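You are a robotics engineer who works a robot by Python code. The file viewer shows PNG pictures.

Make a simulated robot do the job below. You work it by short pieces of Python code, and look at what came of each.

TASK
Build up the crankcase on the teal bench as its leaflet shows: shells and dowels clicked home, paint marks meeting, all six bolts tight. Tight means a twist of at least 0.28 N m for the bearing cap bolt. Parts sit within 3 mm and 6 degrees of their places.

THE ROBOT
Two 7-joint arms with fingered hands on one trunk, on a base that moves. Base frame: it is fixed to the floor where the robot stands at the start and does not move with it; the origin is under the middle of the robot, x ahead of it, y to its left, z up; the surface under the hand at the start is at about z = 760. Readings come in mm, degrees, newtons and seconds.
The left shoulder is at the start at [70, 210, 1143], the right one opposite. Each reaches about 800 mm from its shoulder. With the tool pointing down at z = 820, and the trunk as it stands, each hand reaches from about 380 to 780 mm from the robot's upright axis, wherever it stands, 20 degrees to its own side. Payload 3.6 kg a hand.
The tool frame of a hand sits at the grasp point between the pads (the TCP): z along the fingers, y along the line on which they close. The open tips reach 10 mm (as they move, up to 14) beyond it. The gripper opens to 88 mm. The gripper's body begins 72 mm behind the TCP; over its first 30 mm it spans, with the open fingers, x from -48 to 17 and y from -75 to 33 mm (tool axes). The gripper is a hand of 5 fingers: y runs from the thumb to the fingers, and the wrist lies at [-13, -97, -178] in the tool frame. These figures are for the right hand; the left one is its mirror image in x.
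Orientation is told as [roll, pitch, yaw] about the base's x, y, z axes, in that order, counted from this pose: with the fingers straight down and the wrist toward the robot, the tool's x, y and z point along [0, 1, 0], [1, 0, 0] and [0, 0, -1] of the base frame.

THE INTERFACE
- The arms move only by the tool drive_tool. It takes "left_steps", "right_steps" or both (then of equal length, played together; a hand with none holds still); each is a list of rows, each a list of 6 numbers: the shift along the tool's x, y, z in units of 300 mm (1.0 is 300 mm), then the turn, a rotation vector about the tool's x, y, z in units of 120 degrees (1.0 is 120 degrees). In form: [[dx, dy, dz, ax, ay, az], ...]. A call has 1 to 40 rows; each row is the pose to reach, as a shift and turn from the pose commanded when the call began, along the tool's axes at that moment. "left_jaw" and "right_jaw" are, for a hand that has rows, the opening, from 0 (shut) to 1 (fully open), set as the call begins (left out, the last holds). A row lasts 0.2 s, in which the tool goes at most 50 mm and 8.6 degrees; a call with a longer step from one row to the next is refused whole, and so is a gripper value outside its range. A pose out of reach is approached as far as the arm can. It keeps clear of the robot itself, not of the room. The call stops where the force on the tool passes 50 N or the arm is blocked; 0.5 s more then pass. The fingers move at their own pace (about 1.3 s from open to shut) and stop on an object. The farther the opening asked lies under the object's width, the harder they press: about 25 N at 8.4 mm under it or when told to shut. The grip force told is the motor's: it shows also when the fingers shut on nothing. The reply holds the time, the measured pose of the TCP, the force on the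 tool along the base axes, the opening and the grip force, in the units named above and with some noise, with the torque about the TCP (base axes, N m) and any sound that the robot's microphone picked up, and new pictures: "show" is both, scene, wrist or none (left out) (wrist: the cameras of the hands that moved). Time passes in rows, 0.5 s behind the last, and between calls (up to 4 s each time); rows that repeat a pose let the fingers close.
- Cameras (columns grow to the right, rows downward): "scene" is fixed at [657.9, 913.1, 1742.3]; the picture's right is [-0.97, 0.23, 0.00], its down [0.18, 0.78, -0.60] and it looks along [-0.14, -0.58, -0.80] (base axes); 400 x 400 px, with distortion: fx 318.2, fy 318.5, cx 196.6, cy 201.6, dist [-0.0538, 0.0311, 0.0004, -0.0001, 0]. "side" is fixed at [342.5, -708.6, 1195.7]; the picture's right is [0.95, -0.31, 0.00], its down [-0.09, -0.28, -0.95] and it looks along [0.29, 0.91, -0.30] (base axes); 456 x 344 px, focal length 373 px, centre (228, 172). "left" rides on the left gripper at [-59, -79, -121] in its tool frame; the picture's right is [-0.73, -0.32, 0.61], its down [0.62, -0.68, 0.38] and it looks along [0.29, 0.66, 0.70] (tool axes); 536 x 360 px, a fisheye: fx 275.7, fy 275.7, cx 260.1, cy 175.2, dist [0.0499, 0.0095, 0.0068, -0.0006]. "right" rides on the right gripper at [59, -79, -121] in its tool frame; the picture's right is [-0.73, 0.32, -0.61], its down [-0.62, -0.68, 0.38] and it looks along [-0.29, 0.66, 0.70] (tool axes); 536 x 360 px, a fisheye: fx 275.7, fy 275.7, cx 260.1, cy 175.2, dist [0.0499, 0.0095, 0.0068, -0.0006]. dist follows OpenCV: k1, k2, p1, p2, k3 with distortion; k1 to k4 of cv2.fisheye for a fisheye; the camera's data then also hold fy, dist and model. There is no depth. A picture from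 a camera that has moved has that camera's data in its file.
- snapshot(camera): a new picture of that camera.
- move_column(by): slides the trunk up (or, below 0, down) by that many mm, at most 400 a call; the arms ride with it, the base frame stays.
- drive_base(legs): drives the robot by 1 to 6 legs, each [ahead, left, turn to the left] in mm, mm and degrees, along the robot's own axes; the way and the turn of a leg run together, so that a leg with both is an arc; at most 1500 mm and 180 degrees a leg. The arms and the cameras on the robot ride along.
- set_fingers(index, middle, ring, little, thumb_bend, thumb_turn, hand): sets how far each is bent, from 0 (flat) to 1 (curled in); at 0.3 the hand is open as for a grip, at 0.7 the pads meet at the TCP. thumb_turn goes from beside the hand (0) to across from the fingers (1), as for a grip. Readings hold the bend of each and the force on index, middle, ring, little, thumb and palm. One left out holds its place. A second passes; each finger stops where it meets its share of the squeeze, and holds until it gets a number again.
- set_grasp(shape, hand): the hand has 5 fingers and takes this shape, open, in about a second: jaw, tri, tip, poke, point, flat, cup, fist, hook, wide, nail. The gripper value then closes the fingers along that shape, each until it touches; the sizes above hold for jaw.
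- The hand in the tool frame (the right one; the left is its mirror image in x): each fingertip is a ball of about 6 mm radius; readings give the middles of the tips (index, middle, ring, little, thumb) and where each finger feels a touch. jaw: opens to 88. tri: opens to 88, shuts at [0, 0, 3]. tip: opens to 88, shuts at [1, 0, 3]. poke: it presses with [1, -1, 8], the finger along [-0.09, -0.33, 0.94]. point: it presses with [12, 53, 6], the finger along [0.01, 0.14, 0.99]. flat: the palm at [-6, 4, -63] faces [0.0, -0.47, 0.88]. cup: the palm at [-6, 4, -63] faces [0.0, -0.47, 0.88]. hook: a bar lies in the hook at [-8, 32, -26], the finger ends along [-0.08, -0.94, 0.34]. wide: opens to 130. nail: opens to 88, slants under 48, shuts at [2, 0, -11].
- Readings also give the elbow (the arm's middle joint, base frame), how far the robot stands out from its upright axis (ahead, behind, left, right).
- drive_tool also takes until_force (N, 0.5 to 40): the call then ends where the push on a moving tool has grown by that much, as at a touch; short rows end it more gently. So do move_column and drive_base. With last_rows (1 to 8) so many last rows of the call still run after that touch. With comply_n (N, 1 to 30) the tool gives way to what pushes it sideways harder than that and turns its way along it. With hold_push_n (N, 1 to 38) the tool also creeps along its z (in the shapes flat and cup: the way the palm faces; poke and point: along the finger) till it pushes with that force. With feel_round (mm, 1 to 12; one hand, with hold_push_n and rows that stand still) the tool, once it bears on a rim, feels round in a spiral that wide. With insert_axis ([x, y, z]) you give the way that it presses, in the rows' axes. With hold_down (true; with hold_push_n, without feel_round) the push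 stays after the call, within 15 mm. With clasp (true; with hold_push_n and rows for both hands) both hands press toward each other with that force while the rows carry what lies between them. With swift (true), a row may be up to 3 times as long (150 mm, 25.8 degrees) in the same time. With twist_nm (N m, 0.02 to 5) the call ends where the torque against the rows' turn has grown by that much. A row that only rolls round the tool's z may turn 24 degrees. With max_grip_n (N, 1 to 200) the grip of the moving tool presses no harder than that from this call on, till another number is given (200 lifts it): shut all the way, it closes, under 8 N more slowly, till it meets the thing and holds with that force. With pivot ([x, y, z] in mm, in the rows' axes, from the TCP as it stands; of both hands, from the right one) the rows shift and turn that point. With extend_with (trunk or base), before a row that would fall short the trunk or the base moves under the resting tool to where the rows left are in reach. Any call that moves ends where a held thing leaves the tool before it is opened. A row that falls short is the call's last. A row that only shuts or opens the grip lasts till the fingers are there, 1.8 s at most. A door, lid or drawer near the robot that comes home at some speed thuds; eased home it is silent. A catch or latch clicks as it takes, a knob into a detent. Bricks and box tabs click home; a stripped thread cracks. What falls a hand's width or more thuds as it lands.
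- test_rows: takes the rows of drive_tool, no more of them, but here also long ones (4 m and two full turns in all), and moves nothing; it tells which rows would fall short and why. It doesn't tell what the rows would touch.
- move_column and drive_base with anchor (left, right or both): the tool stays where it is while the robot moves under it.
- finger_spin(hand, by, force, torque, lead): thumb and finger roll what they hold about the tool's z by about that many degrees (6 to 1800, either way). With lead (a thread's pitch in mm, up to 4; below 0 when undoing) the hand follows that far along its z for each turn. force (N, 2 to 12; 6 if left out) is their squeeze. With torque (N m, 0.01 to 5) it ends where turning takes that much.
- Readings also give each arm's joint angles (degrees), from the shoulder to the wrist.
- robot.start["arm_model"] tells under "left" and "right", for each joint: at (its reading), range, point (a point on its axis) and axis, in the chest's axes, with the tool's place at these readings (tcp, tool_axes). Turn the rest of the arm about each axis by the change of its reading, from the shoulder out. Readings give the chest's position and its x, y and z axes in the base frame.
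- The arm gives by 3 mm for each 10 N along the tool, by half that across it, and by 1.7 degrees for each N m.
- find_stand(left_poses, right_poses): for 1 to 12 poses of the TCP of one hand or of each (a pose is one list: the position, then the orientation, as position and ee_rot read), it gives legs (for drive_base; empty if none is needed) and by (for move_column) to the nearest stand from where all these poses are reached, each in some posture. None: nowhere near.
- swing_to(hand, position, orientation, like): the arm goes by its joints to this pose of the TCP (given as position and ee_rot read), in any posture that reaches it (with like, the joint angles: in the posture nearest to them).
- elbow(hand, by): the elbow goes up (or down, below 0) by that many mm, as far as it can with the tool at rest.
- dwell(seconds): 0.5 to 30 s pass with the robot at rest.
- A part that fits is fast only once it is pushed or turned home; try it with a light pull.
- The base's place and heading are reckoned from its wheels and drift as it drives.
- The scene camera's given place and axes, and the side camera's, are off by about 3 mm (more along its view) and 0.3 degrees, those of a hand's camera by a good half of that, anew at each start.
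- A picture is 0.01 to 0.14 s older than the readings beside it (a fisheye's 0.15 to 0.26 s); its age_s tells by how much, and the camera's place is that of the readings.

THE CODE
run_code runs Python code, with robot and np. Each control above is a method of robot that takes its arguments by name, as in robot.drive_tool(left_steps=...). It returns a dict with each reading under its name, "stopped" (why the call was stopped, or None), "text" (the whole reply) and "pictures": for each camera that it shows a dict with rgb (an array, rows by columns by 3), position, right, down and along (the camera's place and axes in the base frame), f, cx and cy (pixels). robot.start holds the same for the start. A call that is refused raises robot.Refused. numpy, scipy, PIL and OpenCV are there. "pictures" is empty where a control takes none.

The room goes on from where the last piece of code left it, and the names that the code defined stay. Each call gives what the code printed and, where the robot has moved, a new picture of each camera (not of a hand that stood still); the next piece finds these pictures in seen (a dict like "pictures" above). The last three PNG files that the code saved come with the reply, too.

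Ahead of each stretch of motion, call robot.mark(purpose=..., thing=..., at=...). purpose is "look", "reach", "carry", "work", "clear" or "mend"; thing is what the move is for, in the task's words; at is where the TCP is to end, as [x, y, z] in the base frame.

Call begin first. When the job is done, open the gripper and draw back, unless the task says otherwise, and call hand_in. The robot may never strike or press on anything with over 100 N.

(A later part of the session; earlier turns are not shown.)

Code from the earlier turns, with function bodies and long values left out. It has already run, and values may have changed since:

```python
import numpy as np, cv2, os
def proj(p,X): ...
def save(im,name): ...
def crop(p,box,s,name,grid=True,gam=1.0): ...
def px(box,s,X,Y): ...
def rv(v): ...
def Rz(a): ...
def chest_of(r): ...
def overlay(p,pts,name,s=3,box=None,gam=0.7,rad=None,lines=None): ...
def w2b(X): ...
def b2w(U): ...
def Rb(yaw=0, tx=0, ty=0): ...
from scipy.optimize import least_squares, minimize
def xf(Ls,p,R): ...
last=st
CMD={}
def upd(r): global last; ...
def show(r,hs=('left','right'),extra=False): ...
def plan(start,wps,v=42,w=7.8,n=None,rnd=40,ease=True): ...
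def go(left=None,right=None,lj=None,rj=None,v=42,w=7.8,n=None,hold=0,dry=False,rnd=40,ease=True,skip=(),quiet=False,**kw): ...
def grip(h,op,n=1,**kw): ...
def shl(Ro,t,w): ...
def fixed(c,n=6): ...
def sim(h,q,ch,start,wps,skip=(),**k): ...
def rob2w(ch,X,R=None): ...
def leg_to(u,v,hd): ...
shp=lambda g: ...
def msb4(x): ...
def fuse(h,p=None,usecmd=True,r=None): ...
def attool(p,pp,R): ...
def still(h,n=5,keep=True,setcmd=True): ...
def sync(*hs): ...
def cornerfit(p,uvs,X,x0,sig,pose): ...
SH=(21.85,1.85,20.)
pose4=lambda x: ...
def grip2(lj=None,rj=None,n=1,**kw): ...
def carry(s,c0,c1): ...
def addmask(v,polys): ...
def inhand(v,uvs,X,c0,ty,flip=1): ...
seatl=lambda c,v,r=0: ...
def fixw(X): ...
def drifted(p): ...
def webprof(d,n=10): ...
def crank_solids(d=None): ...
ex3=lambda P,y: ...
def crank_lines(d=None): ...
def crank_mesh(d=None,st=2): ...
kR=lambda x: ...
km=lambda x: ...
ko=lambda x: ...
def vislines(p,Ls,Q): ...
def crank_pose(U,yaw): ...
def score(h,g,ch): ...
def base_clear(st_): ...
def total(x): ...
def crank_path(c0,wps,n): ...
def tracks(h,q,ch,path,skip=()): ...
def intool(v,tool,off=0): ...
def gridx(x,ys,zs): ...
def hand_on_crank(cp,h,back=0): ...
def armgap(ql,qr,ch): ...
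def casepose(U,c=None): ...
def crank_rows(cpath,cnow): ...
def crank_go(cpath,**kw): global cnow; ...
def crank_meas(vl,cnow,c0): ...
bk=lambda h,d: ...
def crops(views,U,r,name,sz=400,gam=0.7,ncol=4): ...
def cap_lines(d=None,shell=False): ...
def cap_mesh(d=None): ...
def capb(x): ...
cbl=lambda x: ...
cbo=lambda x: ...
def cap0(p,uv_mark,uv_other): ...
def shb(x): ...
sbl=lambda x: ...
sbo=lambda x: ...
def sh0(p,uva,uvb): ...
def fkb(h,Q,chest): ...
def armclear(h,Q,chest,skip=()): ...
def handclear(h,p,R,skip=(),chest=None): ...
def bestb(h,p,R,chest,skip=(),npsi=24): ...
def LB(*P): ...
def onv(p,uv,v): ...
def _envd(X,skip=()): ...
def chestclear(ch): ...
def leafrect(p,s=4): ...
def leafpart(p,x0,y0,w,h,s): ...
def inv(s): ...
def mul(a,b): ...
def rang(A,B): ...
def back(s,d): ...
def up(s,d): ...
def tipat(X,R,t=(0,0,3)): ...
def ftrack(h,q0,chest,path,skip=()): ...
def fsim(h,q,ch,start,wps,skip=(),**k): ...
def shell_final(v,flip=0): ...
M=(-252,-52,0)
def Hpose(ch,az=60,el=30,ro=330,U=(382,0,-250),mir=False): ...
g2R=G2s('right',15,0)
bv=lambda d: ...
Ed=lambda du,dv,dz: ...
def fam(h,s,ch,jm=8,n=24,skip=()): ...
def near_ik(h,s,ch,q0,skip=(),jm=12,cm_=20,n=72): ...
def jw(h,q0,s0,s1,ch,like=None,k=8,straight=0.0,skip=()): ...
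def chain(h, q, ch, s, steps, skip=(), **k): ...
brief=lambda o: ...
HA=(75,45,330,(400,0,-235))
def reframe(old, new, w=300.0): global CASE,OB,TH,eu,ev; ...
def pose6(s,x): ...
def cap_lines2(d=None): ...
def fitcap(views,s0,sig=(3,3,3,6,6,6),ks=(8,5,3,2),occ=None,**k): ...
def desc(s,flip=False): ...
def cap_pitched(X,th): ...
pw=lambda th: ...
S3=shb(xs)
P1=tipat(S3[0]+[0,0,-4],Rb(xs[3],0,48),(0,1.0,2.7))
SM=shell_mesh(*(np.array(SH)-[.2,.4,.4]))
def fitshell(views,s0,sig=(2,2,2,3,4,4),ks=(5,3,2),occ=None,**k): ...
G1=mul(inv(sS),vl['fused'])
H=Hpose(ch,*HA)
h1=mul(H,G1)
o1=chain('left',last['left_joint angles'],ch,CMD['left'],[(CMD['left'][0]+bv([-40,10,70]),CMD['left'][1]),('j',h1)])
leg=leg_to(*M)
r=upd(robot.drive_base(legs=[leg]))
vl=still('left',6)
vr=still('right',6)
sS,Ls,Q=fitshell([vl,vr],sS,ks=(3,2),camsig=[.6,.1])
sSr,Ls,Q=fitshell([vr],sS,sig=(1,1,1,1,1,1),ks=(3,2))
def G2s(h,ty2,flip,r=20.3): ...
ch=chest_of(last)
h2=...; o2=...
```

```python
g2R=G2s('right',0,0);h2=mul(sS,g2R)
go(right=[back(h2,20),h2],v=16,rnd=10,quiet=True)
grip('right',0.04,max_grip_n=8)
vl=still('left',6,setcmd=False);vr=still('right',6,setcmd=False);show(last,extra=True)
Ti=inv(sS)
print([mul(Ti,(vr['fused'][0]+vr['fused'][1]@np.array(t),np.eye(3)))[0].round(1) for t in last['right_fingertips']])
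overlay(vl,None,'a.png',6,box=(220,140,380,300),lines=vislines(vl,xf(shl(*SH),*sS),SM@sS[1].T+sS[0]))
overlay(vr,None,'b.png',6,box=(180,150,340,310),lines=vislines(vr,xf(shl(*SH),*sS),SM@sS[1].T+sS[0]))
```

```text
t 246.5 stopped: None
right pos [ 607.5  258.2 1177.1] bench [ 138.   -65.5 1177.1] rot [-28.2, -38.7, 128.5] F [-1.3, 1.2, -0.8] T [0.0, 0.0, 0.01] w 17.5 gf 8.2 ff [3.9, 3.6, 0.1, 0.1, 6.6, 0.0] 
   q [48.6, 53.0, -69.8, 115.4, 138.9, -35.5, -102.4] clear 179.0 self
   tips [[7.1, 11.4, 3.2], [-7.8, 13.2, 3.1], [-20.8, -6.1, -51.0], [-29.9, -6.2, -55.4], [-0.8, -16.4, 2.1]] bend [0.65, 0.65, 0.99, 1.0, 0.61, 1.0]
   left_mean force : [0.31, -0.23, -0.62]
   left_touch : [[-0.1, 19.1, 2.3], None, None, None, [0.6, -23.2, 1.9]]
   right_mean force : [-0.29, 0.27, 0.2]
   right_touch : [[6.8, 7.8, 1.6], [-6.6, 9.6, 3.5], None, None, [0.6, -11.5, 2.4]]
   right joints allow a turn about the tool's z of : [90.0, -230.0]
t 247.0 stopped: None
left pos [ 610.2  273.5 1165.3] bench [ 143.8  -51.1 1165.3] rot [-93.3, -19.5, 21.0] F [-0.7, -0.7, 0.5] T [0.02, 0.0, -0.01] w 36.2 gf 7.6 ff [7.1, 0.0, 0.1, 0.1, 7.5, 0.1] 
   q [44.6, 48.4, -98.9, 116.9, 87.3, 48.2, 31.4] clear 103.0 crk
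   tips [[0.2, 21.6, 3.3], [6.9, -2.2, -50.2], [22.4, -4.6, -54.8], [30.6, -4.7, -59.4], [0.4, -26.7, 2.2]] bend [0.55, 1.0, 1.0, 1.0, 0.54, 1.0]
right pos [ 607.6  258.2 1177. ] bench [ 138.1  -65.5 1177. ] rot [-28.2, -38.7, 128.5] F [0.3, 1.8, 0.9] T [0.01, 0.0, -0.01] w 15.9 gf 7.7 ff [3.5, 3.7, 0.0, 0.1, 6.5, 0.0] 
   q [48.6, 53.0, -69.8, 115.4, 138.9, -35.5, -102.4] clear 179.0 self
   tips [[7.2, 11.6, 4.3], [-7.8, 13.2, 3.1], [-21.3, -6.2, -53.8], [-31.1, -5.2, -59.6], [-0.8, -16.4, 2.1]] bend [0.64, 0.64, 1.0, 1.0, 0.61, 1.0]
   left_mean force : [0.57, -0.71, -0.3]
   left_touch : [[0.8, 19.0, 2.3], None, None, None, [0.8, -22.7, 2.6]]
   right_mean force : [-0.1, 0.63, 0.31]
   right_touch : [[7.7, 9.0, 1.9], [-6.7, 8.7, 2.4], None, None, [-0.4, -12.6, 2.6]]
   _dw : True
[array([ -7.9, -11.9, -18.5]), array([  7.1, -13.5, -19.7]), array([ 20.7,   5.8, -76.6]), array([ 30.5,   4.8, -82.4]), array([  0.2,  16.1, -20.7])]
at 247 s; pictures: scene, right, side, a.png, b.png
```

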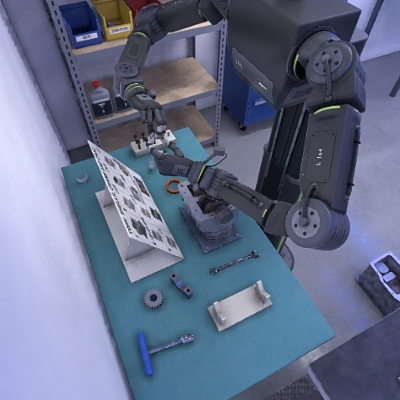

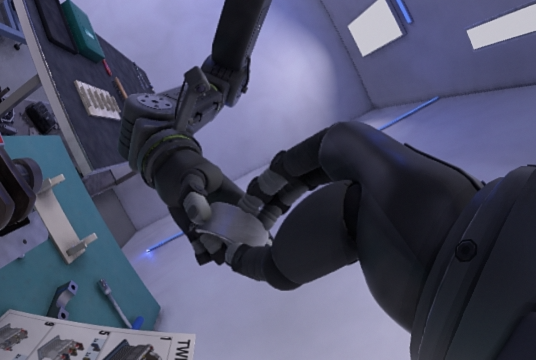

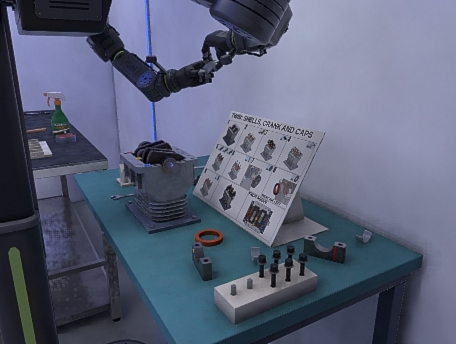

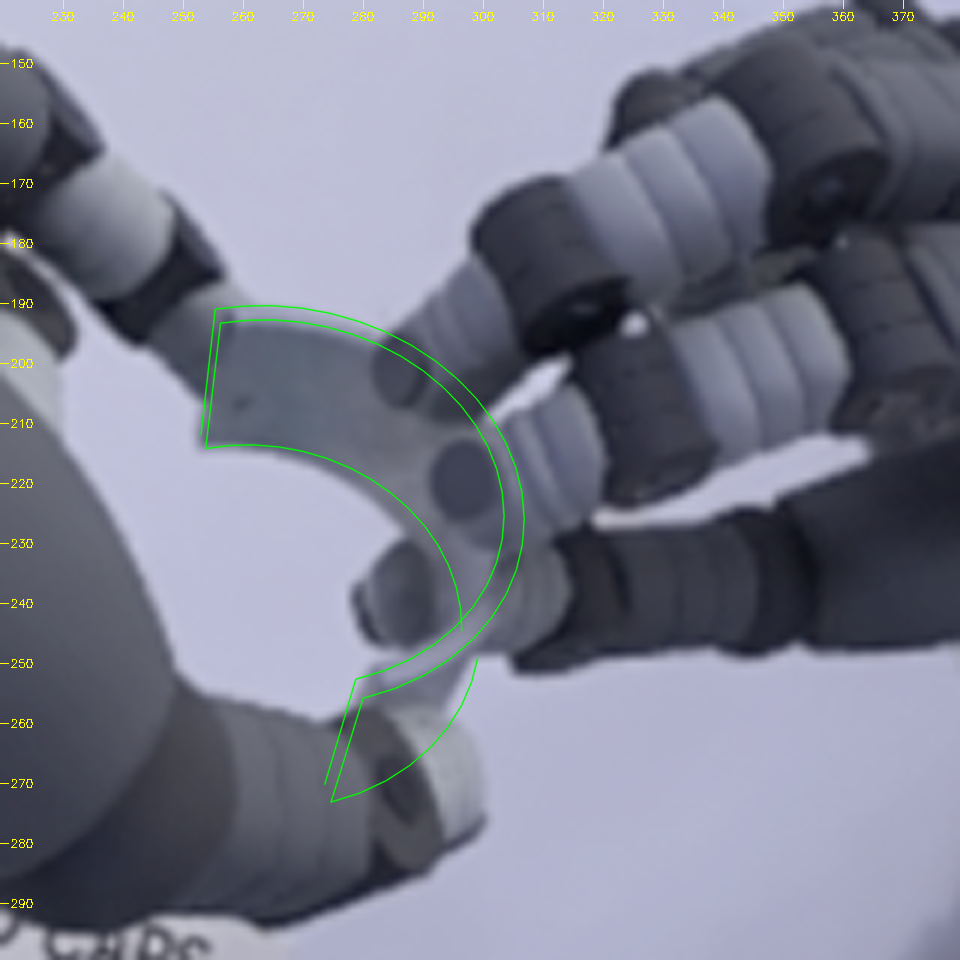

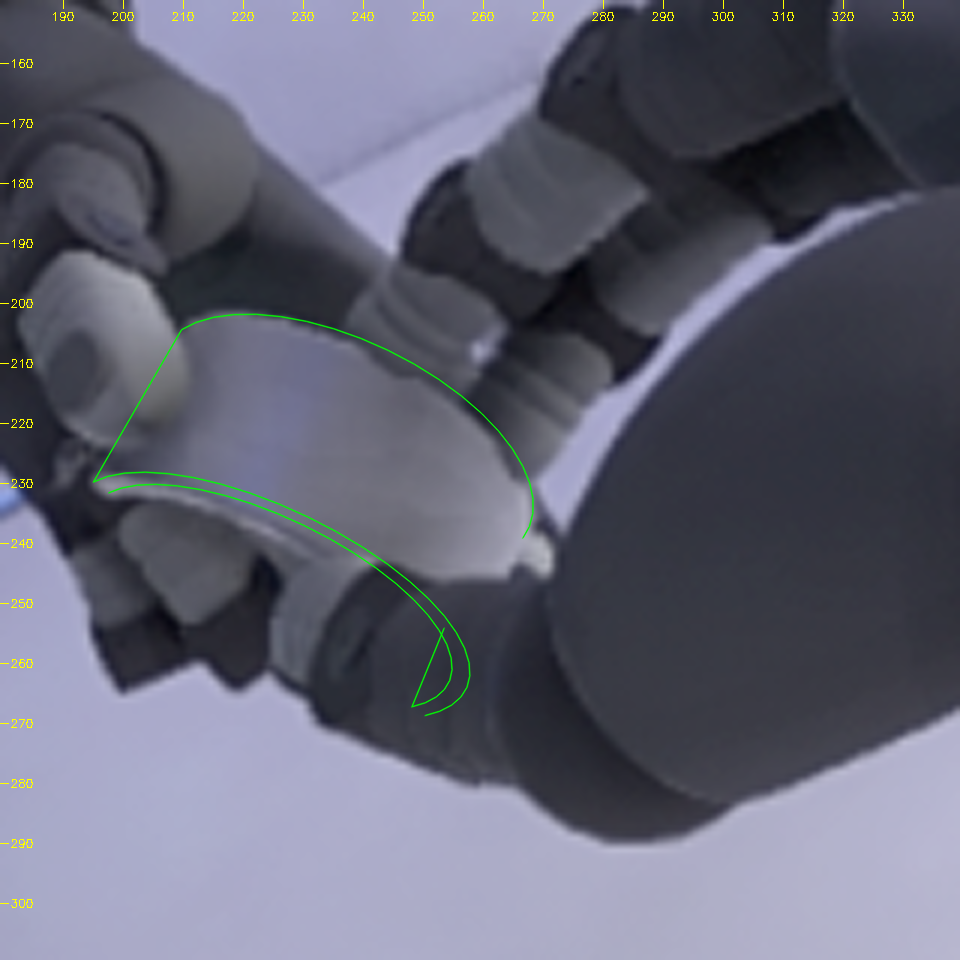

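```python
grip('left',0.66)
def both(oL,oR,ch,**k):
    n=max(oL['n'],oR['n']);QL=ftrack('left',last['left_joint angles'],ch,plan(CMD['left'],oL['W'],n=n,**k))['Q'];QR=ftrack('right',last['right_joint angles'],ch,plan(CMD['right'],oR['W'],n=n,**k))['Q']
    return [round(armgap(a,b,ch)) for a,b in zip(QL,QR)]
g2L=G2s('left',0,0);ch=chest_of(last)
LW=back(mul(Hpose(ch,*HA,mir=True),g2L),130);print(w2b(LW[0]).round())
oL=chain('left',last['left_joint angles'],ch,CMD['left'],[back(CMD['left'],45),('j',LW,[55,55,-72,115,140,-40,-95])]);print(brief(oL))
oL2=chain('left',last['left_joint angles'],ch,CMD['left'],[back(CMD['left'],45),('j',LW)]);print(brief(oL2))
F=mul(shell_final(-75),g2R)
oR=chain('right',last['right_joint angles'],ch,CMD['right'],[back(CMD['right'],35),('j',up(F,70)),up(F,38)]);print(brief(oR))
print(both(oL,oR,ch));print(both(oL2,oR,ch))
for o in (oL,oL2):
    h2=back(LW,-130);o3=fsim('left',o['q'],ch,LW,[h2]);print(brief(o3))
    for v in (0,75): print('   ',brief(chain('left',o3['q'],ch,h2,[back(h2,35),('j',up(mul(shell_final(v),g2L),70)),up(mul(shell_final(v),g2L),16)])))
```

```text
t 248.7 stopped: None
left pos [ 610.1  273.8 1165.4] bench [ 143.8  -50.8 1165.4] rot [-93.3, -19.5, 21.0] F [0.3, 0.1, -0.3] T [-0.01, -0.01, 0.04] w 59.6 gf 0.1 ff [0.1, 0.0, 0.1, 0.0, 0.0, 0.0] 
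   q [44.6, 48.5, -98.9, 116.9, 87.3, 48.2, 31.5] clear 103.0 crk
   tips [[-0.6, 34.0, 4.1], [7.3, -3.0, -40.0], [21.4, -6.9, -47.3], [30.4, -7.4, -53.2], [-0.5, -35.8, 3.1]] bend [0.43, 0.93, 0.96, 0.97, 0.42, 1.0]
   left_mean force : [0.16, -0.17, 0.09]
   right_mean force : [0.09, 0.39, -0.33]
   left joints allow a turn about the tool's z of : [250.0, -210.0]
[ 117.   52. 1273.]
{'q': [126, 66, -144, 124, 11, 41, 45], 'jm': 3.0, 'c': 108.0, 'hc': 107.0, 'err': 1.1, 'n': 19.0}
{'q': [96, 74, -109, 124, -10, 41, 64], 'jm': 20.0, 'c': 108.0, 'hc': 108.0, 'err': 0.9, 'n': 17.0}
{'q': [54, 43, -105, 127, 41, -41, 4], 'jm': 12.0, 'c': 79.0, 'hc': 47.0, 'err': 0.6, 'n': 11.0}
[86, 125, 122, 112, 109, 110, 115, 122, 132, 145, 155, 167, 180, 191, 197, 201, 209, 220, 225]
[87, 114, 98, 87, 87, 98, 114, 128, 144, 160, 176, 190, 198, 200, 208, 221, 225]
{'q': [100, 46, -133, 115, 33, 32, 17], 'jm': 4.0, 'c': 220.0, 'hc': 178.0, 'err': 0.9, 'n': 5.0}
    {'q': [71, 41, -129, 125, 28, -26, 24], 'jm': 9.0, 'c': 79.0, 'hc': 25.0, 'err': 0.3, 'n': 10.0}
    {'q': [80, 52, -141, 126, 30, -15, 16], 'jm': 3.0, 'c': 108.0, 'hc': 25.0, 'err': 0.4, 'n': 10.0}
{'q': [80, 54, -106, 115, -4, 28, 49], 'jm': 20.0, 'c': 218.0, 'hc': 178.0, 'err': 0.5, 'n': 5.0}
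    {'q': [83, 30, -144, 125, 1, -22, 61], 'jm': 2.0, 'c': 79.0, 'hc': 25.0, 'err': 0.7, 'n': 10.0}
    {'q': [84, 49, -145, 126, 18, -13, 30], 'jm': 0.0, 'c': 108.0, 'hc': 25.0, 'err': 0.6, 'n': 11.0}
at 249 s; pictures: scene, right, left, side
```

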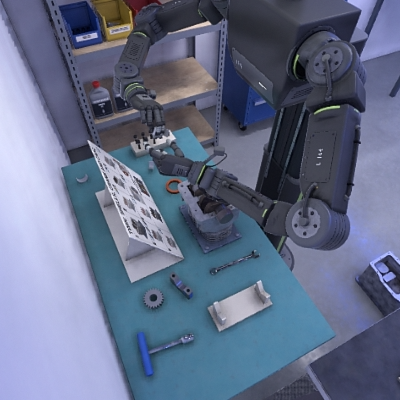

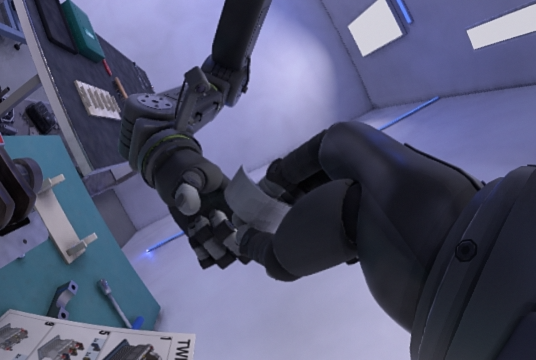

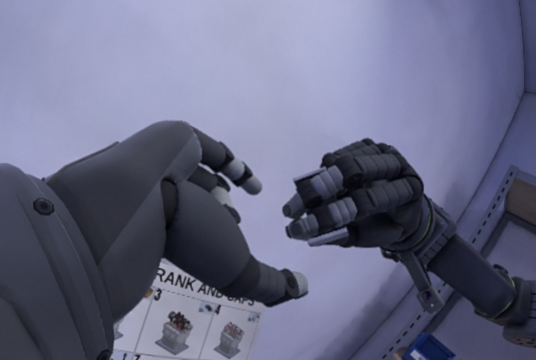

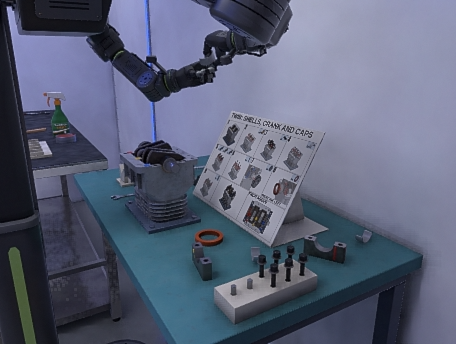

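```python
vl=still('left',6,setcmd=False);vr=still('right',6,setcmd=False);show(last,extra=True)
crop(vl,(240,130,400,290),6,'a.png',gam=.6);crop(vr,(180,130,340,290),6,'b.png',gam=.6)
s1=fixed('scene');s2=fixed('side');save(np.hstack([crop(s1,(125,110,185,170),12,None,gam=.6),crop(s2,(180,35,240,95),12,None,gam=.6)]),'c.png')
```

```text
t 249.2 stopped: None
left pos [ 610.1  273.8 1165.4] bench [ 143.8  -50.8 1165.4] rot [-93.3, -19.5, 21.0] F [-0.6, -0.6, -0.2] T [-0.02, -0.02, -0.02] w 59.6 gf 0.0 ff [0.0, 0.0, 0.0, 0.0, 0.0, 0.0] 
   q [44.6, 48.5, -98.9, 116.9, 87.3, 48.2, 31.5] clear 103.0 crk
   tips [[-0.6, 34.0, 4.1], [7.3, -3.0, -40.0], [20.4, -6.8, -47.2], [30.7, -7.0, -52.6], [-0.5, -35.8, 3.1]] bend [0.43, 0.93, 0.95, 0.97, 0.42, 1.0]
right pos [ 607.6  258.  1177. ] bench [ 138.   -65.7 1177. ] rot [-28.2, -38.7, 128.5] F [-0.1, 0.5, -0.6] T [0.02, -0.01, -0.03] w 3.9 gf 4.1 ff [0.1, 0.1, 0.1, 0.1, 0.1, 0.0] 
   q [48.7, 53.1, -69.8, 115.4, 138.9, -35.6, -102.4] clear 180.0 self
   tips [[6.7, 3.6, 2.1], [-6.9, 3.6, 2.1], [-20.1, -4.7, -49.6], [-30.5, -5.7, -55.6], [1.8, -5.1, 1.0]] bend [0.71, 0.71, 0.98, 0.99, 0.67, 1.0]
   left_mean force : [0.03, -0.46, 0.13]
   right_mean force : [0.31, 0.09, -0.29]
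   _dw : True
at 249 s; pictures: scene, side, a.png, b.png, c.png
```

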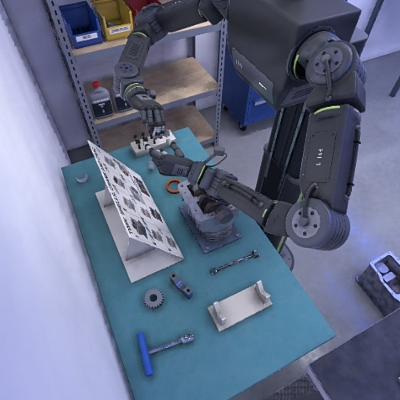

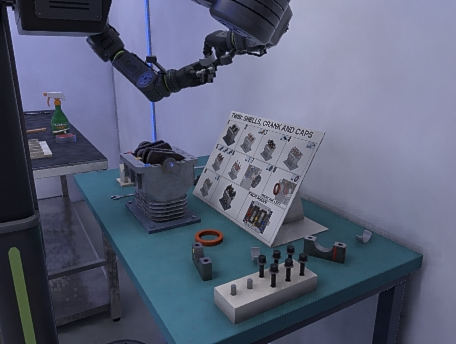

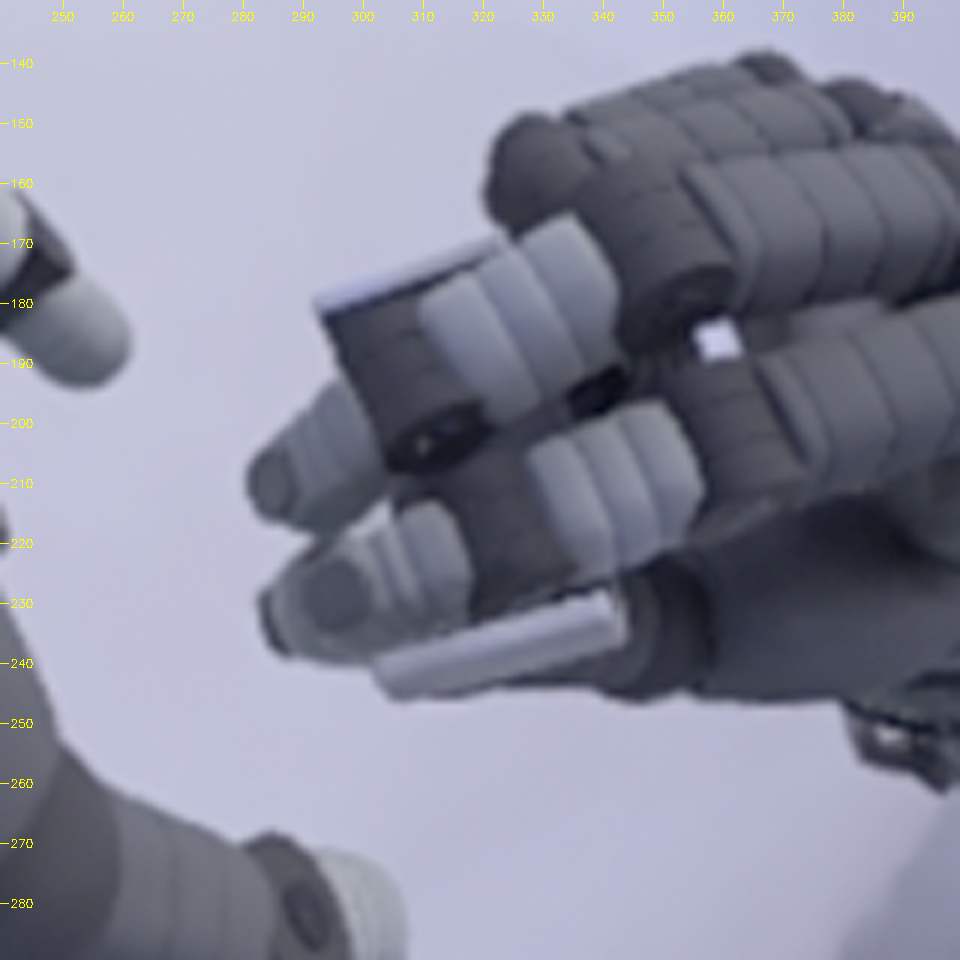

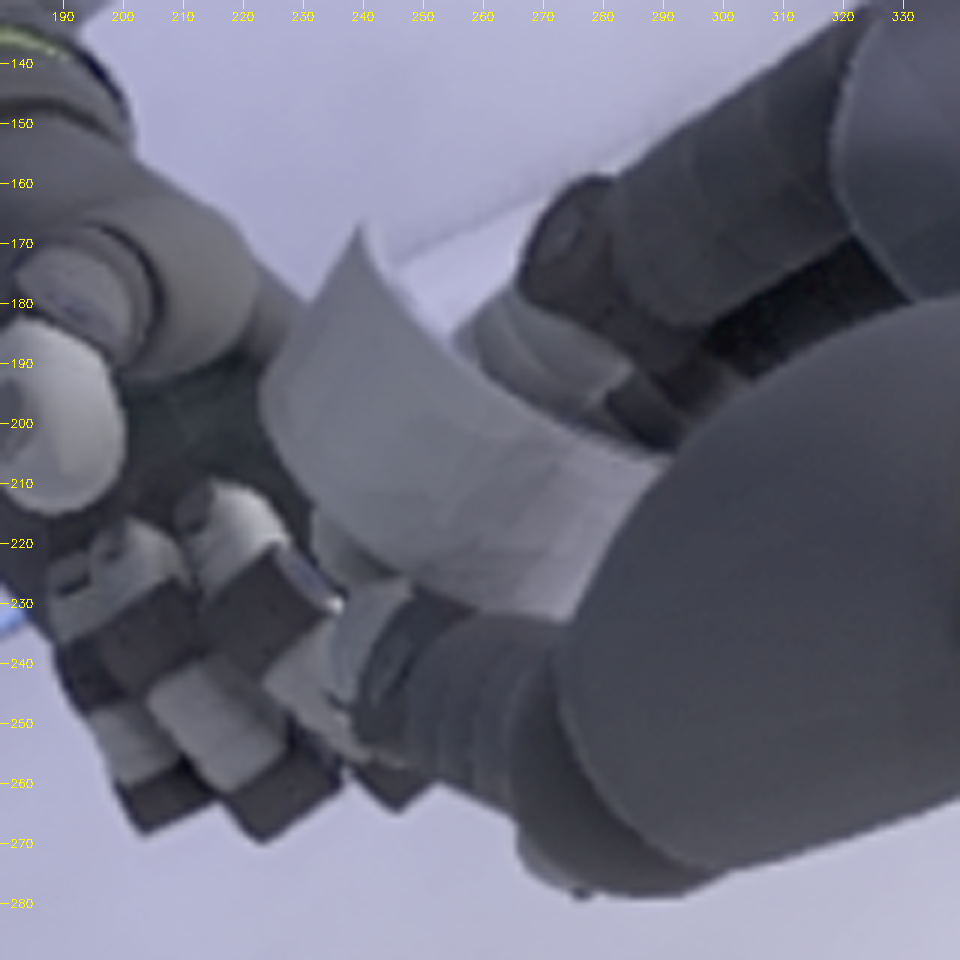

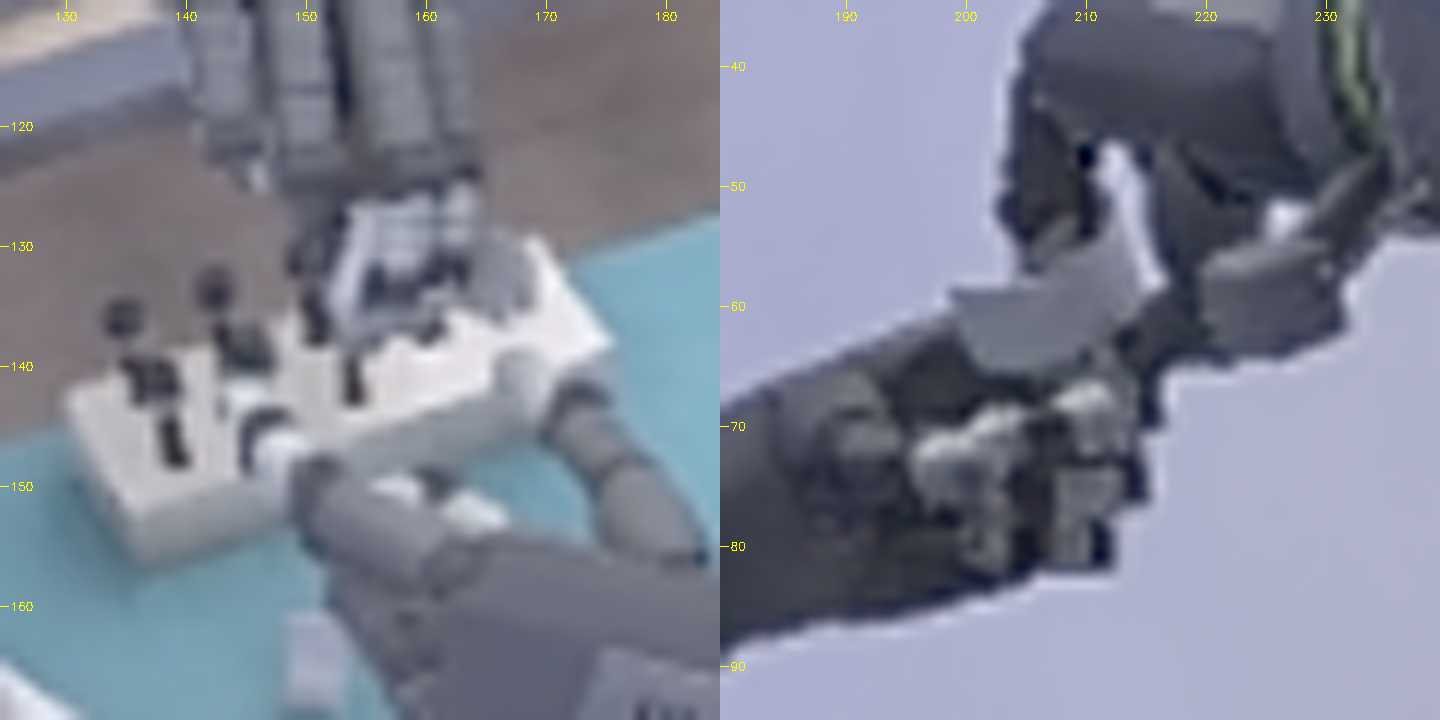

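```python
pr_,Rr_=vr['fused'];print('gravity in right tool',(Rr_.T@[0,0,-1]).round(2))
# shell x along the tool's x, opening (z) along the tool's +y
s0=(pr_+Rr_@[0,18,-15],Rr_@np.c_[[1,0,0],[0,0,-1],[0,1,0]])
bL=(240,130);bR=(180,130)
obs=[(vl,px(bL,6,314,296),[-21.85,-10,0]),(vl,px(bL,6,497,229),[-21.85,10,0]),(vl,px(bL,6,370,662),[20,-10,0]),(vl,px(bL,6,605,590),[20,10,0]),(vr,px(bR,6,362,222),[21.85,10,0])]
def f(x):
    s=pose6(s0,x);return np.r_[np.concatenate([proj(v,(s[0]+s[1]@np.array(X))[None])[0]-uv for v,uv,X in obs]),x/[10,10,10,30,30,30]]
o=least_squares(f,np.zeros(6));print(o.x.round(1),o.fun.round(1));sC=pose6(s0,o.x)
g=mul(inv(vr['fused']),sC);print(g[0].round(1),g[1].T.round(2))
s2d=drifted(s2);s1d=drifted(s1)
Ls=xf(shl(*SH),*sC)
overlay(vl,None,'a.png',6,box=(240,130,400,290),gam=.6,lines=Ls);overlay(vr,None,'b.png',6,box=(180,130,340,290),gam=.6,lines=Ls)
save(np.hstack([overlay(s1d,None,None,12,(125,110,185,170),.6,lines=Ls),overlay(s2d,None,None,12,(180,35,240,95),.6,lines=Ls)]),'c.png')
```

```text
gravity in right tool [ 0.37 -0.63  0.69]
[  0.8 -13.6   2.7  30.6  -4.  -13.7] [-0.7  0.2  0.8 -0.2  0.   0.1 -0.1  0.   0.3  0.1  0.1 -1.4  0.3  1.
 -0.1 -0.5]
[ 0.8 20.7 -1.4] [[ 0.97  0.    0.24]
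 [ 0.21  0.51 -0.83]
 [-0.13  0.86  0.5 ]]
at 249 s; pictures: a.png, b.png, c.png
```

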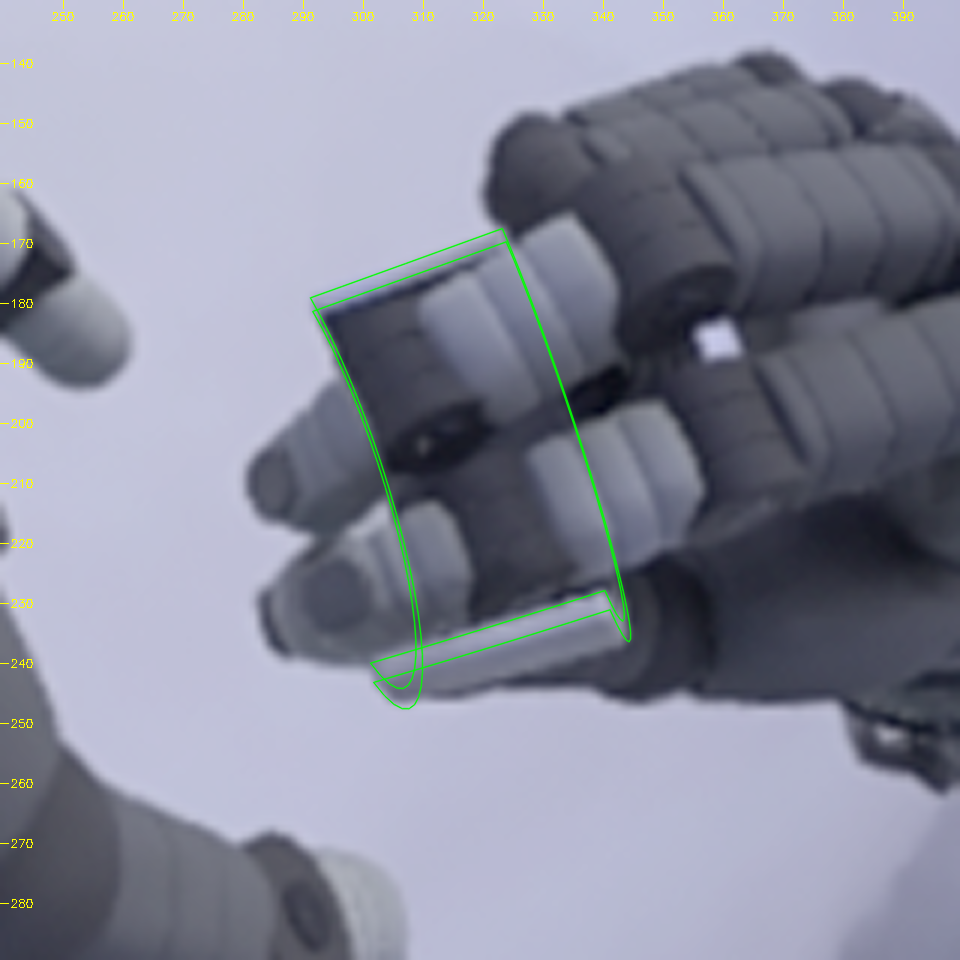

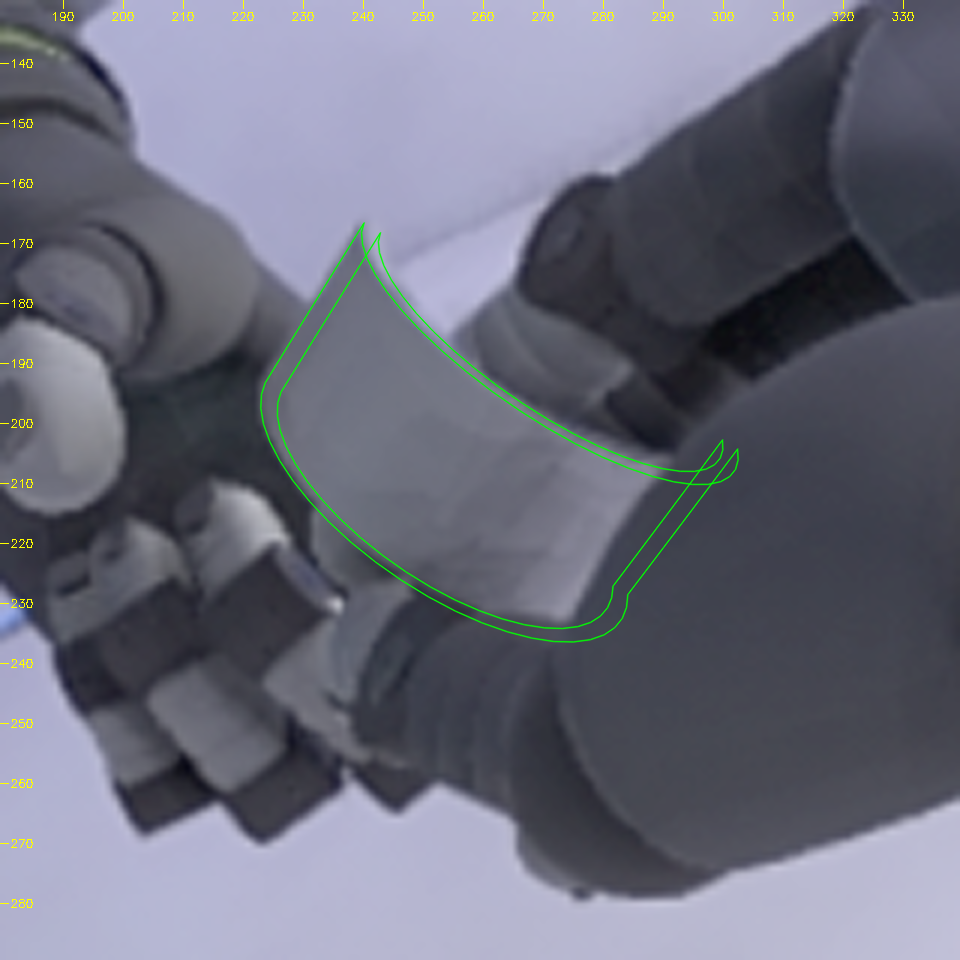

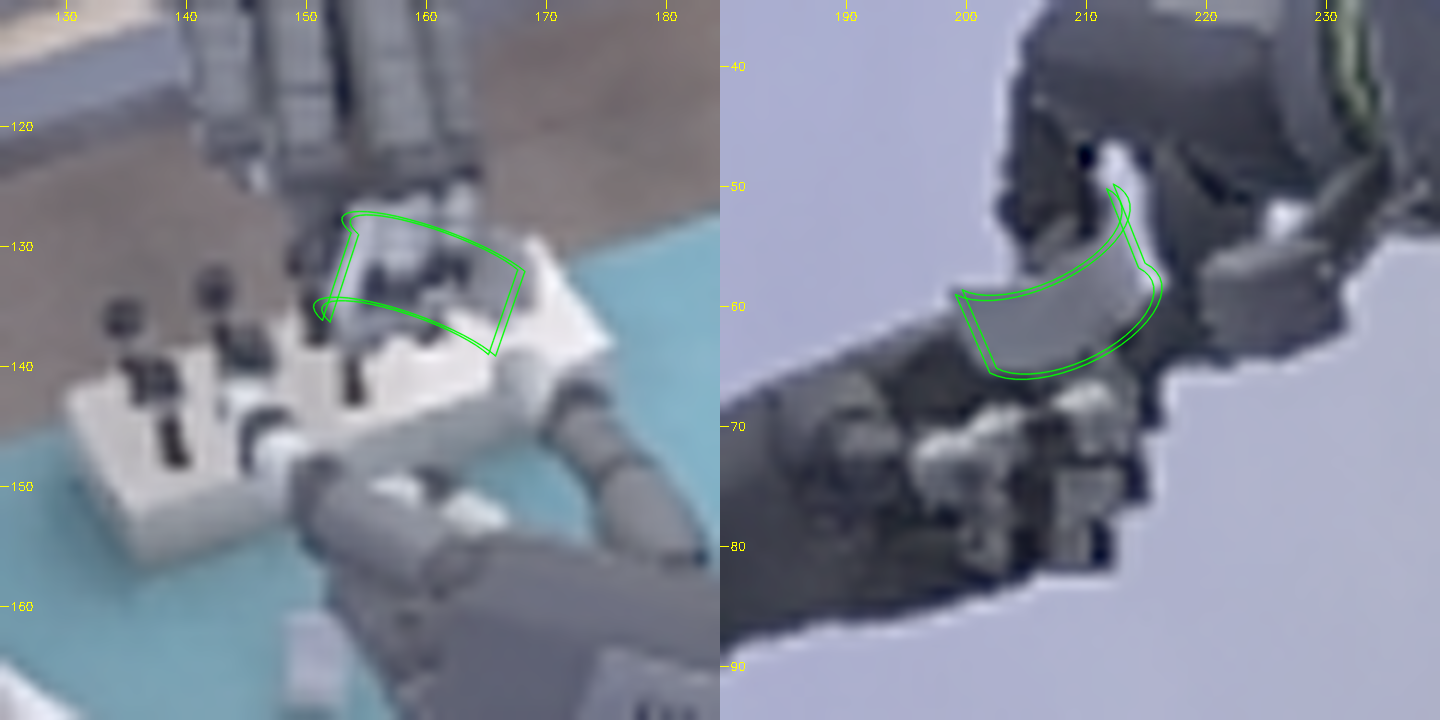

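```python
ch=chest_of(last);pl_,Rl_=vl['fused']
def diam_grip(s,th,h,sgn=1,depth=3.5):
    # tool y along sgn*x of the shell; crown at th degrees from the tool's +z (positive toward the side free of curled fingers)
    y=sgn*s[1][:,0];c=-s[1][:,2];x=np.cross(y,c);R=np.c_[x,y,c]@rv([0,th if h=='left' else -th,0])
    return tipat(s[0]+depth*c,R,(0,0,2.7))
def theta(s,R,h):
    c=R.T@-s[1][:,2];return np.degrees(np.arctan2(c[0]*(-1 if h=='left' else 1),c[2]))
sgn=np.sign(Rl_[:,1]@sC[1][:,0]);print('now',theta(sC,Rl_,'left'),sgn,theta(S3,P1[1],'left'))
for dz in (0,50):
  for th in (-45,-55,-65,-75):
    sC_=up(sC,dz);g=diam_grip(sC_,th,'left',sgn)
    o=chain('left',last['left_joint angles'],ch,CMD['left'],[back(CMD['left'],15),back(g,35),g])
    print(dz,th,round(theta(sC,g[1],'left')),brief(o),round(armgap(o['q'],last['right_joint angles'],ch)))
print('ledge poses')
for h,yw,U in (('left',-90,[-96,30,920]),('left',-90,[96,30,920]),('left',90,[96,30,920]),('left',90,[-96,-30,920]),('right',90,[96,-40,920]),('right',90,[-96,-40,920])):
    for ty in (0,):
        print(h,yw,U,bestb(h,b2w(U),Rb(yw,0,ty),ch),handclear(h,b2w(U),Rb(yw,0,ty),('case',),ch))
print('place poses')
for h in ('left','right'):
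    for yw in (0,180):
        for v in (-75,0,75): print(h,yw,v,bestb(h,b2w([0,v,937]),Rb(yw),ch))
```

```text
now -15.503711388337697 -1.0 48.00000000000001
0 -45 -45 {'q': [51, 36, -104, 92, 53, 72, 75], 'jm': 8.0, 'c': 62.0, 'hc': 62.0, 'err': 0.6, 'n': 7.0} 41
0 -55 -55 {'q': [48, 31, -102, 84, 50, 80, 84], 'jm': 0.0, 'c': 49.0, 'hc': 49.0, 'err': 0.9, 'n': 8.0} 48
0 -65 -65 {'q': [31, 24, -75, 76, 29, 80, 103], 'jm': 0.0, 'c': 36.0, 'hc': 36.0, 'err': 0.9, 'n': 9.0} 43
0 -75 -75 {'q': [14, 8, -42, 68, 0, 81, 129], 'jm': 0.0, 'c': 12.0, 'hc': 29.0, 'err': 37.4, 'n': 11.0} 48
50 -45 -45 {'q': [55, 41, -102, 103, 56, 66, 73], 'jm': 14.0, 'c': 101.0, 'hc': 101.0, 'err': 0.5, 'n': 7.0} 23
50 -55 -55 {'q': [53, 35, -102, 95, 53, 75, 81], 'jm': 5.0, 'c': 83.0, 'hc': 83.0, 'err': 0.5, 'n': 8.0} 19
50 -65 -65 {'q': [47, 30, -95, 88, 48, 81, 90], 'jm': 0.0, 'c': 67.0, 'hc': 68.0, 'err': 1.0, 'n': 9.0} 18
50 -75 -75 {'q': [32, 23, -73, 81, 32, 80, 107], 'jm': 0.0, 'c': 55.0, 'hc': 54.0, 'err': 0.5, 'n': 11.0} 20
ledge poses
left -90 [-96, 30, 920] (np.float64(18.3), 89, 17, array([-29.,  36., -33., 127.,  40., -58., -55.])) (np.float64(4.999999999999865), 'crk')
left -90 [96, 30, 920] (np.float64(26.0), 106, 35, array([ 29.,  43., -70., 101.,  70., -46., -47.])) (np.float64(32.539457296018796), 'crk')
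left 90 [96, 30, 920] (np.float64(3.5), 85, 3, array([  79.,   -3., -140.,   90.,  -98.,   78.,   11.])) (np.float64(4.999999999999876), 'crk')
left 90 [-96, -30, 920] (-99, 0, 0, None) (np.float64(32.539457296018796), 'crk')
right 90 [96, -40, 920] (np.float64(26.0), 111, 40, array([  57.,   29., -107.,   97.,   65.,  -28.,  -17.])) (np.float64(32.53945729601881), 'crk')
right 90 [-96, -40, 920] (np.float64(23.5), 72, 23, array([  42.,   33., -115.,  121.,   11.,  -42.,   25.])) (np.float64(4.999999999999851), 'crk')
place poses
left 0 -75 (np.float64(10.6), 20, 16, array([-29.,  -1., -45., 115., -46., -65.,  44.]))
left 0 0 (np.float64(20.9), 45, 20, array([-35.,   6., -35., 124., -36., -61.,  38.]))
left 0 75 (np.float64(15.2), 61, 14, array([-40.,  11., -21., 130., -23., -55.,  29.]))
left 180 -75 (np.float64(21.1), 106, 20, array([  73.,    2., -127.,   88.,  115.,  -57., -108.]))
left 180 0 (np.float64(17.6), 105, 17, array([  68.,   19., -120.,   98.,  -78.,   64.,   73.]))
left 180 75 (np.float64(19.7), 105, 19, array([  72.,   30., -125.,  104.,  101.,  -62., -114.]))
right 0 -75 (np.float64(18.6), 37, 18, array([-32.,   4., -39., 121., -40., -63.,  40.]))
right 0 0 (np.float64(6.0), 56, 5, array([-18.,   2., -56., 110., -44., -76.,  55.]))
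right 0 75 (np.float64(5.1), 25, 5, array([-15., -10., -60.,  96., -49., -76.,  59.]))
right 180 -75 (np.float64(18.0), 106, 17, array([  76.,    8., -130.,   94.,  115.,  -55., -110.]))
right 180 0 (np.float64(21.3), 106, 20, array([  71.,   -3., -125.,   83.,  116.,  -59., -108.]))
right 180 75 (np.float64(9.2), 108, 8, array([  66.,  -15., -120.,   66.,  117.,  -66., -109.]))
at 249 s; pictures: none, as the robot has not moved
```

```python
out=[]
for psi in (0,-15,-30,15):
  for tilt in (0,10):
    for d in ([0,0,0],[0,0,50],[-30,30,40],[0,50,40],[-40,0,40],[-30,60,70]):
        Rm=Rz(psi)@rv(sC[1][:,0]*-tilt);mv=lambda s:(sC[0]+bv(d)+Rm@(s[0]-sC[0]),Rm@s[1])
        s_=mv(sC);hr=mv(CMD['right']);gz=(hr[1].T@[0,0,-1]).round(2)
        oR=fsim('right',last['right_joint angles'],ch,CMD['right'],[hr])
        g=diam_grip(s_,-62,'left',sgn);o=fsim('left',last['left_joint angles'],ch,CMD['left'],[back(g,40),g])
        out.append((min(o['jm'],oR['jm']),psi,tilt,d,gz,o['q'],o['hc'],oR['q'],round(armgap(o['q'],oR['q'],ch))))
out.sort(key=lambda a:-a[0])
for o in out[:16]: print(o)
```

```text
(9, 15, 10, [0, 0, 50], array([ 0.39, -0.72,  0.57]), array([ 47.,  38., -98., 103.,  62.,  71.,  60.]), 71, array([  53.,   42.,  -64.,  100.,  150.,  -64., -109.]), 45)
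(8, 15, 10, [-40, 0, 40], array([ 0.39, -0.72,  0.57]), array([  44.,   40., -100.,  108.,   59.,   72.,   55.]), 58, array([  49.,   47.,  -65.,  108.,  149.,  -59., -110.]), 43)
(7, 0, 10, [0, 0, 50], array([ 0.39, -0.72,  0.57]), array([  54.,   37., -102.,   97.,   54.,   72.,   78.]), 87, array([  47.,   50.,  -62.,  112.,  148.,  -44., -108.]), 42)
(7, 0, 10, [-40, 0, 40], array([ 0.39, -0.72,  0.57]), array([  50.,   39., -104.,  102.,   52.,   72.,   73.]), 66, array([  43.,   54.,  -63.,  120.,  147.,  -40., -110.]), 48)
(7, 15, 10, [-30, 60, 70], array([ 0.39, -0.72,  0.57]), array([  48.,   51., -100.,  114.,   59.,   72.,   62.]), 99, array([  55.,   37.,  -67.,  107.,  146.,  -52., -103.]), 41)
(6, 15, 10, [-30, 30, 40], array([ 0.39, -0.72,  0.57]), array([  45.,   44., -100.,  107.,   58.,   74.,   60.]), 69, array([  51.,   41.,  -67.,  105.,  147.,  -56., -108.]), 40)
(5, 0, 10, [-30, 60, 70], array([ 0.39, -0.72,  0.57]), array([  54.,   50., -104.,  108.,   51.,   74.,   80.]), 102, array([ 52.,  45., -69., 120., 140., -31., -98.]), 46)
(5, 15, 10, [0, 50, 40], array([ 0.39, -0.72,  0.57]), array([ 47.,  45., -99., 103.,  59.,  75.,  66.]), 83, array([  53.,   35.,  -67.,   97.,  147.,  -59., -108.]), 40)
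(4, 0, 10, [-30, 30, 40], array([ 0.39, -0.72,  0.57]), array([  51.,   43., -104.,  102.,   51.,   75.,   77.]), 79, array([  46.,   49.,  -66.,  118.,  144.,  -37., -106.]), 47)
(4, 15, 10, [0, 0, 0], array([ 0.39, -0.72,  0.57]), array([  44.,   34., -100.,   93.,   58.,   76.,   64.]), 31, array([  48.,   40.,  -66.,   94.,  149.,  -66., -116.]), 36)
(3, 0, 10, [0, 50, 40], array([ 0.39, -0.72,  0.57]), array([  53.,   43., -103.,   97.,   51.,   77.,   83.]), 95, array([  49.,   43.,  -67.,  111.,  143.,  -38., -105.]), 40)
(3, -15, 10, [-40, 0, 40], array([ 0.39, -0.72,  0.57]), array([  56.,   35., -108.,   96.,   46.,   76.,   90.]), 81, array([  37.,   60.,  -63.,  131.,  143.,  -19., -108.]), 40)
(2, 0, 10, [0, 0, 0], array([ 0.39, -0.72,  0.57]), array([  49.,   32., -104.,   86.,   51.,   79.,   81.]), 52, array([  42.,   48.,  -63.,  107.,  148.,  -46., -115.]), 47)
(2, -15, 10, [0, 0, 50], array([ 0.39, -0.72,  0.57]), array([  59.,   33., -106.,   90.,   48.,   77.,   95.]), 92, array([  42.,   57.,  -63.,  124.,  144.,  -23., -105.]), 38)
(2, 15, 0, [0, 0, 50], array([ 0.37, -0.63,  0.69]), array([ 46.,  33., -97.,  96.,  57.,  78.,  69.]), 54, array([  58.,   47.,  -68.,  107.,  144.,  -55., -100.]), 43)
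(1, -15, 10, [-30, 30, 40], array([ 0.39, -0.72,  0.57]), array([  57.,   39., -109.,   95.,   45.,   80.,   93.]), 94, array([  43.,   55.,  -69.,  129.,  137.,  -15., -102.]), 46)
at 249 s; pictures: none, as the robot has not moved
```

```python
g=diam_grip(sC,-47,'left',sgn,3.5)
robot.mark(purpose='mend',thing='silver bearing shell',at=[float(x) for x in g[0]])
W=[back(CMD['left'],6),back(g,24),g]
o=fsim('left',last['left_joint angles'],ch,CMD['left'],W,v=14,w=5,rnd=10);print(brief(o))
Ti=inv(vr['fused'])
for s in plan(CMD['left'],W,v=14,w=5,rnd=10): print([mul(Ti,(s[0]+s[1]@np.array(t),np.eye(3)))[0].round().astype(int).tolist() for t in ([0,34,4],[0,-36,3],[7,15,-27],[21,10,-35])])
go(left=W,v=14,w=5,rnd=10,quiet=True)
vl=still('left',6);vr=still('right',6,setcmd=False);show(last,extra=True)
Ls=xf(shl(*SH),*sC)
overlay(vl,None,'a.png',6,box=(200,130,380,310),gam=.6,lines=Ls);overlay(vr,None,'b.png',6,box=(180,130,340,290),gam=.6,lines=Ls)
```

```text
{'q': [50, 35, -104, 91, 52, 74, 77], 'jm': 6.0, 'c': 59.0, 'hc': 59.0, 'err': 0.5, 'n': 11.0}
[[-35, 2, 21], [35, 4, 20], [-16, 19, 48], [-10, 14, 63]]
[[-36, 5, 20], [34, 7, 21], [-17, 20, 49], [-12, 14, 64]]
[[-36, 8, 19], [34, 10, 23], [-19, 20, 49], [-14, 14, 64]]
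[[-36, 10, 17], [33, 12, 24], [-20, 21, 49], [-16, 13, 63]]
[[-37, 12, 16], [33, 15, 25], [-21, 21, 48], [-18, 12, 63]]
[[-37, 15, 14], [32, 17, 25], [-23, 21, 48], [-19, 12, 61]]
[[-37, 17, 12], [32, 19, 26], [-24, 21, 46], [-21, 11, 59]]
[[-36, 20, 8], [32, 21, 25], [-25, 21, 44], [-22, 10, 56]]
[[-34, 20, -1], [33, 20, 17], [-24, 20, 35], [-21, 8, 47]]
[[-32, 18, -9], [35, 19, 9], [-22, 18, 27], [-19, 6, 38]]
[[-31, 17, -13], [36, 18, 5], [-21, 17, 23], [-18, 5, 35]]
t 252.5 stopped: None
left pos [ 597.5  269.3 1189.5] bench [ 130.5  -52.5 1189.5] rot [-120.3, -31.4, 8.5] F [0.0, 0.3, 0.4] T [-0.04, -0.02, -0.02] w 59.8 gf 0.0 ff [0.0, 0.0, 0.1, 0.1, 0.0, 0.0] 
   q [46.2, 36.1, -98.1, 91.5, 48.3, 70.6, 78.5] clear 59.0 crk
   tips [[-0.6, 34.0, 4.1], [7.3, -3.0, -40.0], [20.4, -6.8, -47.2], [30.7, -7.0, -52.6], [-0.5, -35.8, 3.1]] bend [0.43, 0.93, 0.95, 0.97, 0.42, 1.0]
right pos [ 607.6  257.8 1177. ] bench [ 138.   -65.9 1177. ] rot [-28.2, -38.7, 128.5] F [0.7, -0.6, -0.2] T [0.01, 0.01, -0.03] w 2.7 gf 0.4 ff [0.1, 0.1, 0.1, 0.1, 0.3, 0.0] 
   q [48.7, 53.1, -69.8, 115.5, 138.9, -35.5, -102.4] clear 179.0 self
   tips [[7.2, 6.3, 3.3], [-7.8, 6.2, 2.6], [-21.3, -6.3, -49.2], [-30.2, -6.5, -53.7], [-0.3, -7.5, 1.7]] bend [0.7, 0.7, 0.97, 0.98, 0.68, 1.0]
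   left_mean force : [0.41, -0.28, 0.06]
   right_mean force : [0.06, 0.17, -0.14]
   right_touch : [None, None, None, None, [0.7, -3.2, -4.7]]
   _dw : True
at 253 s; pictures: scene, left, side, a.png, b.png
```

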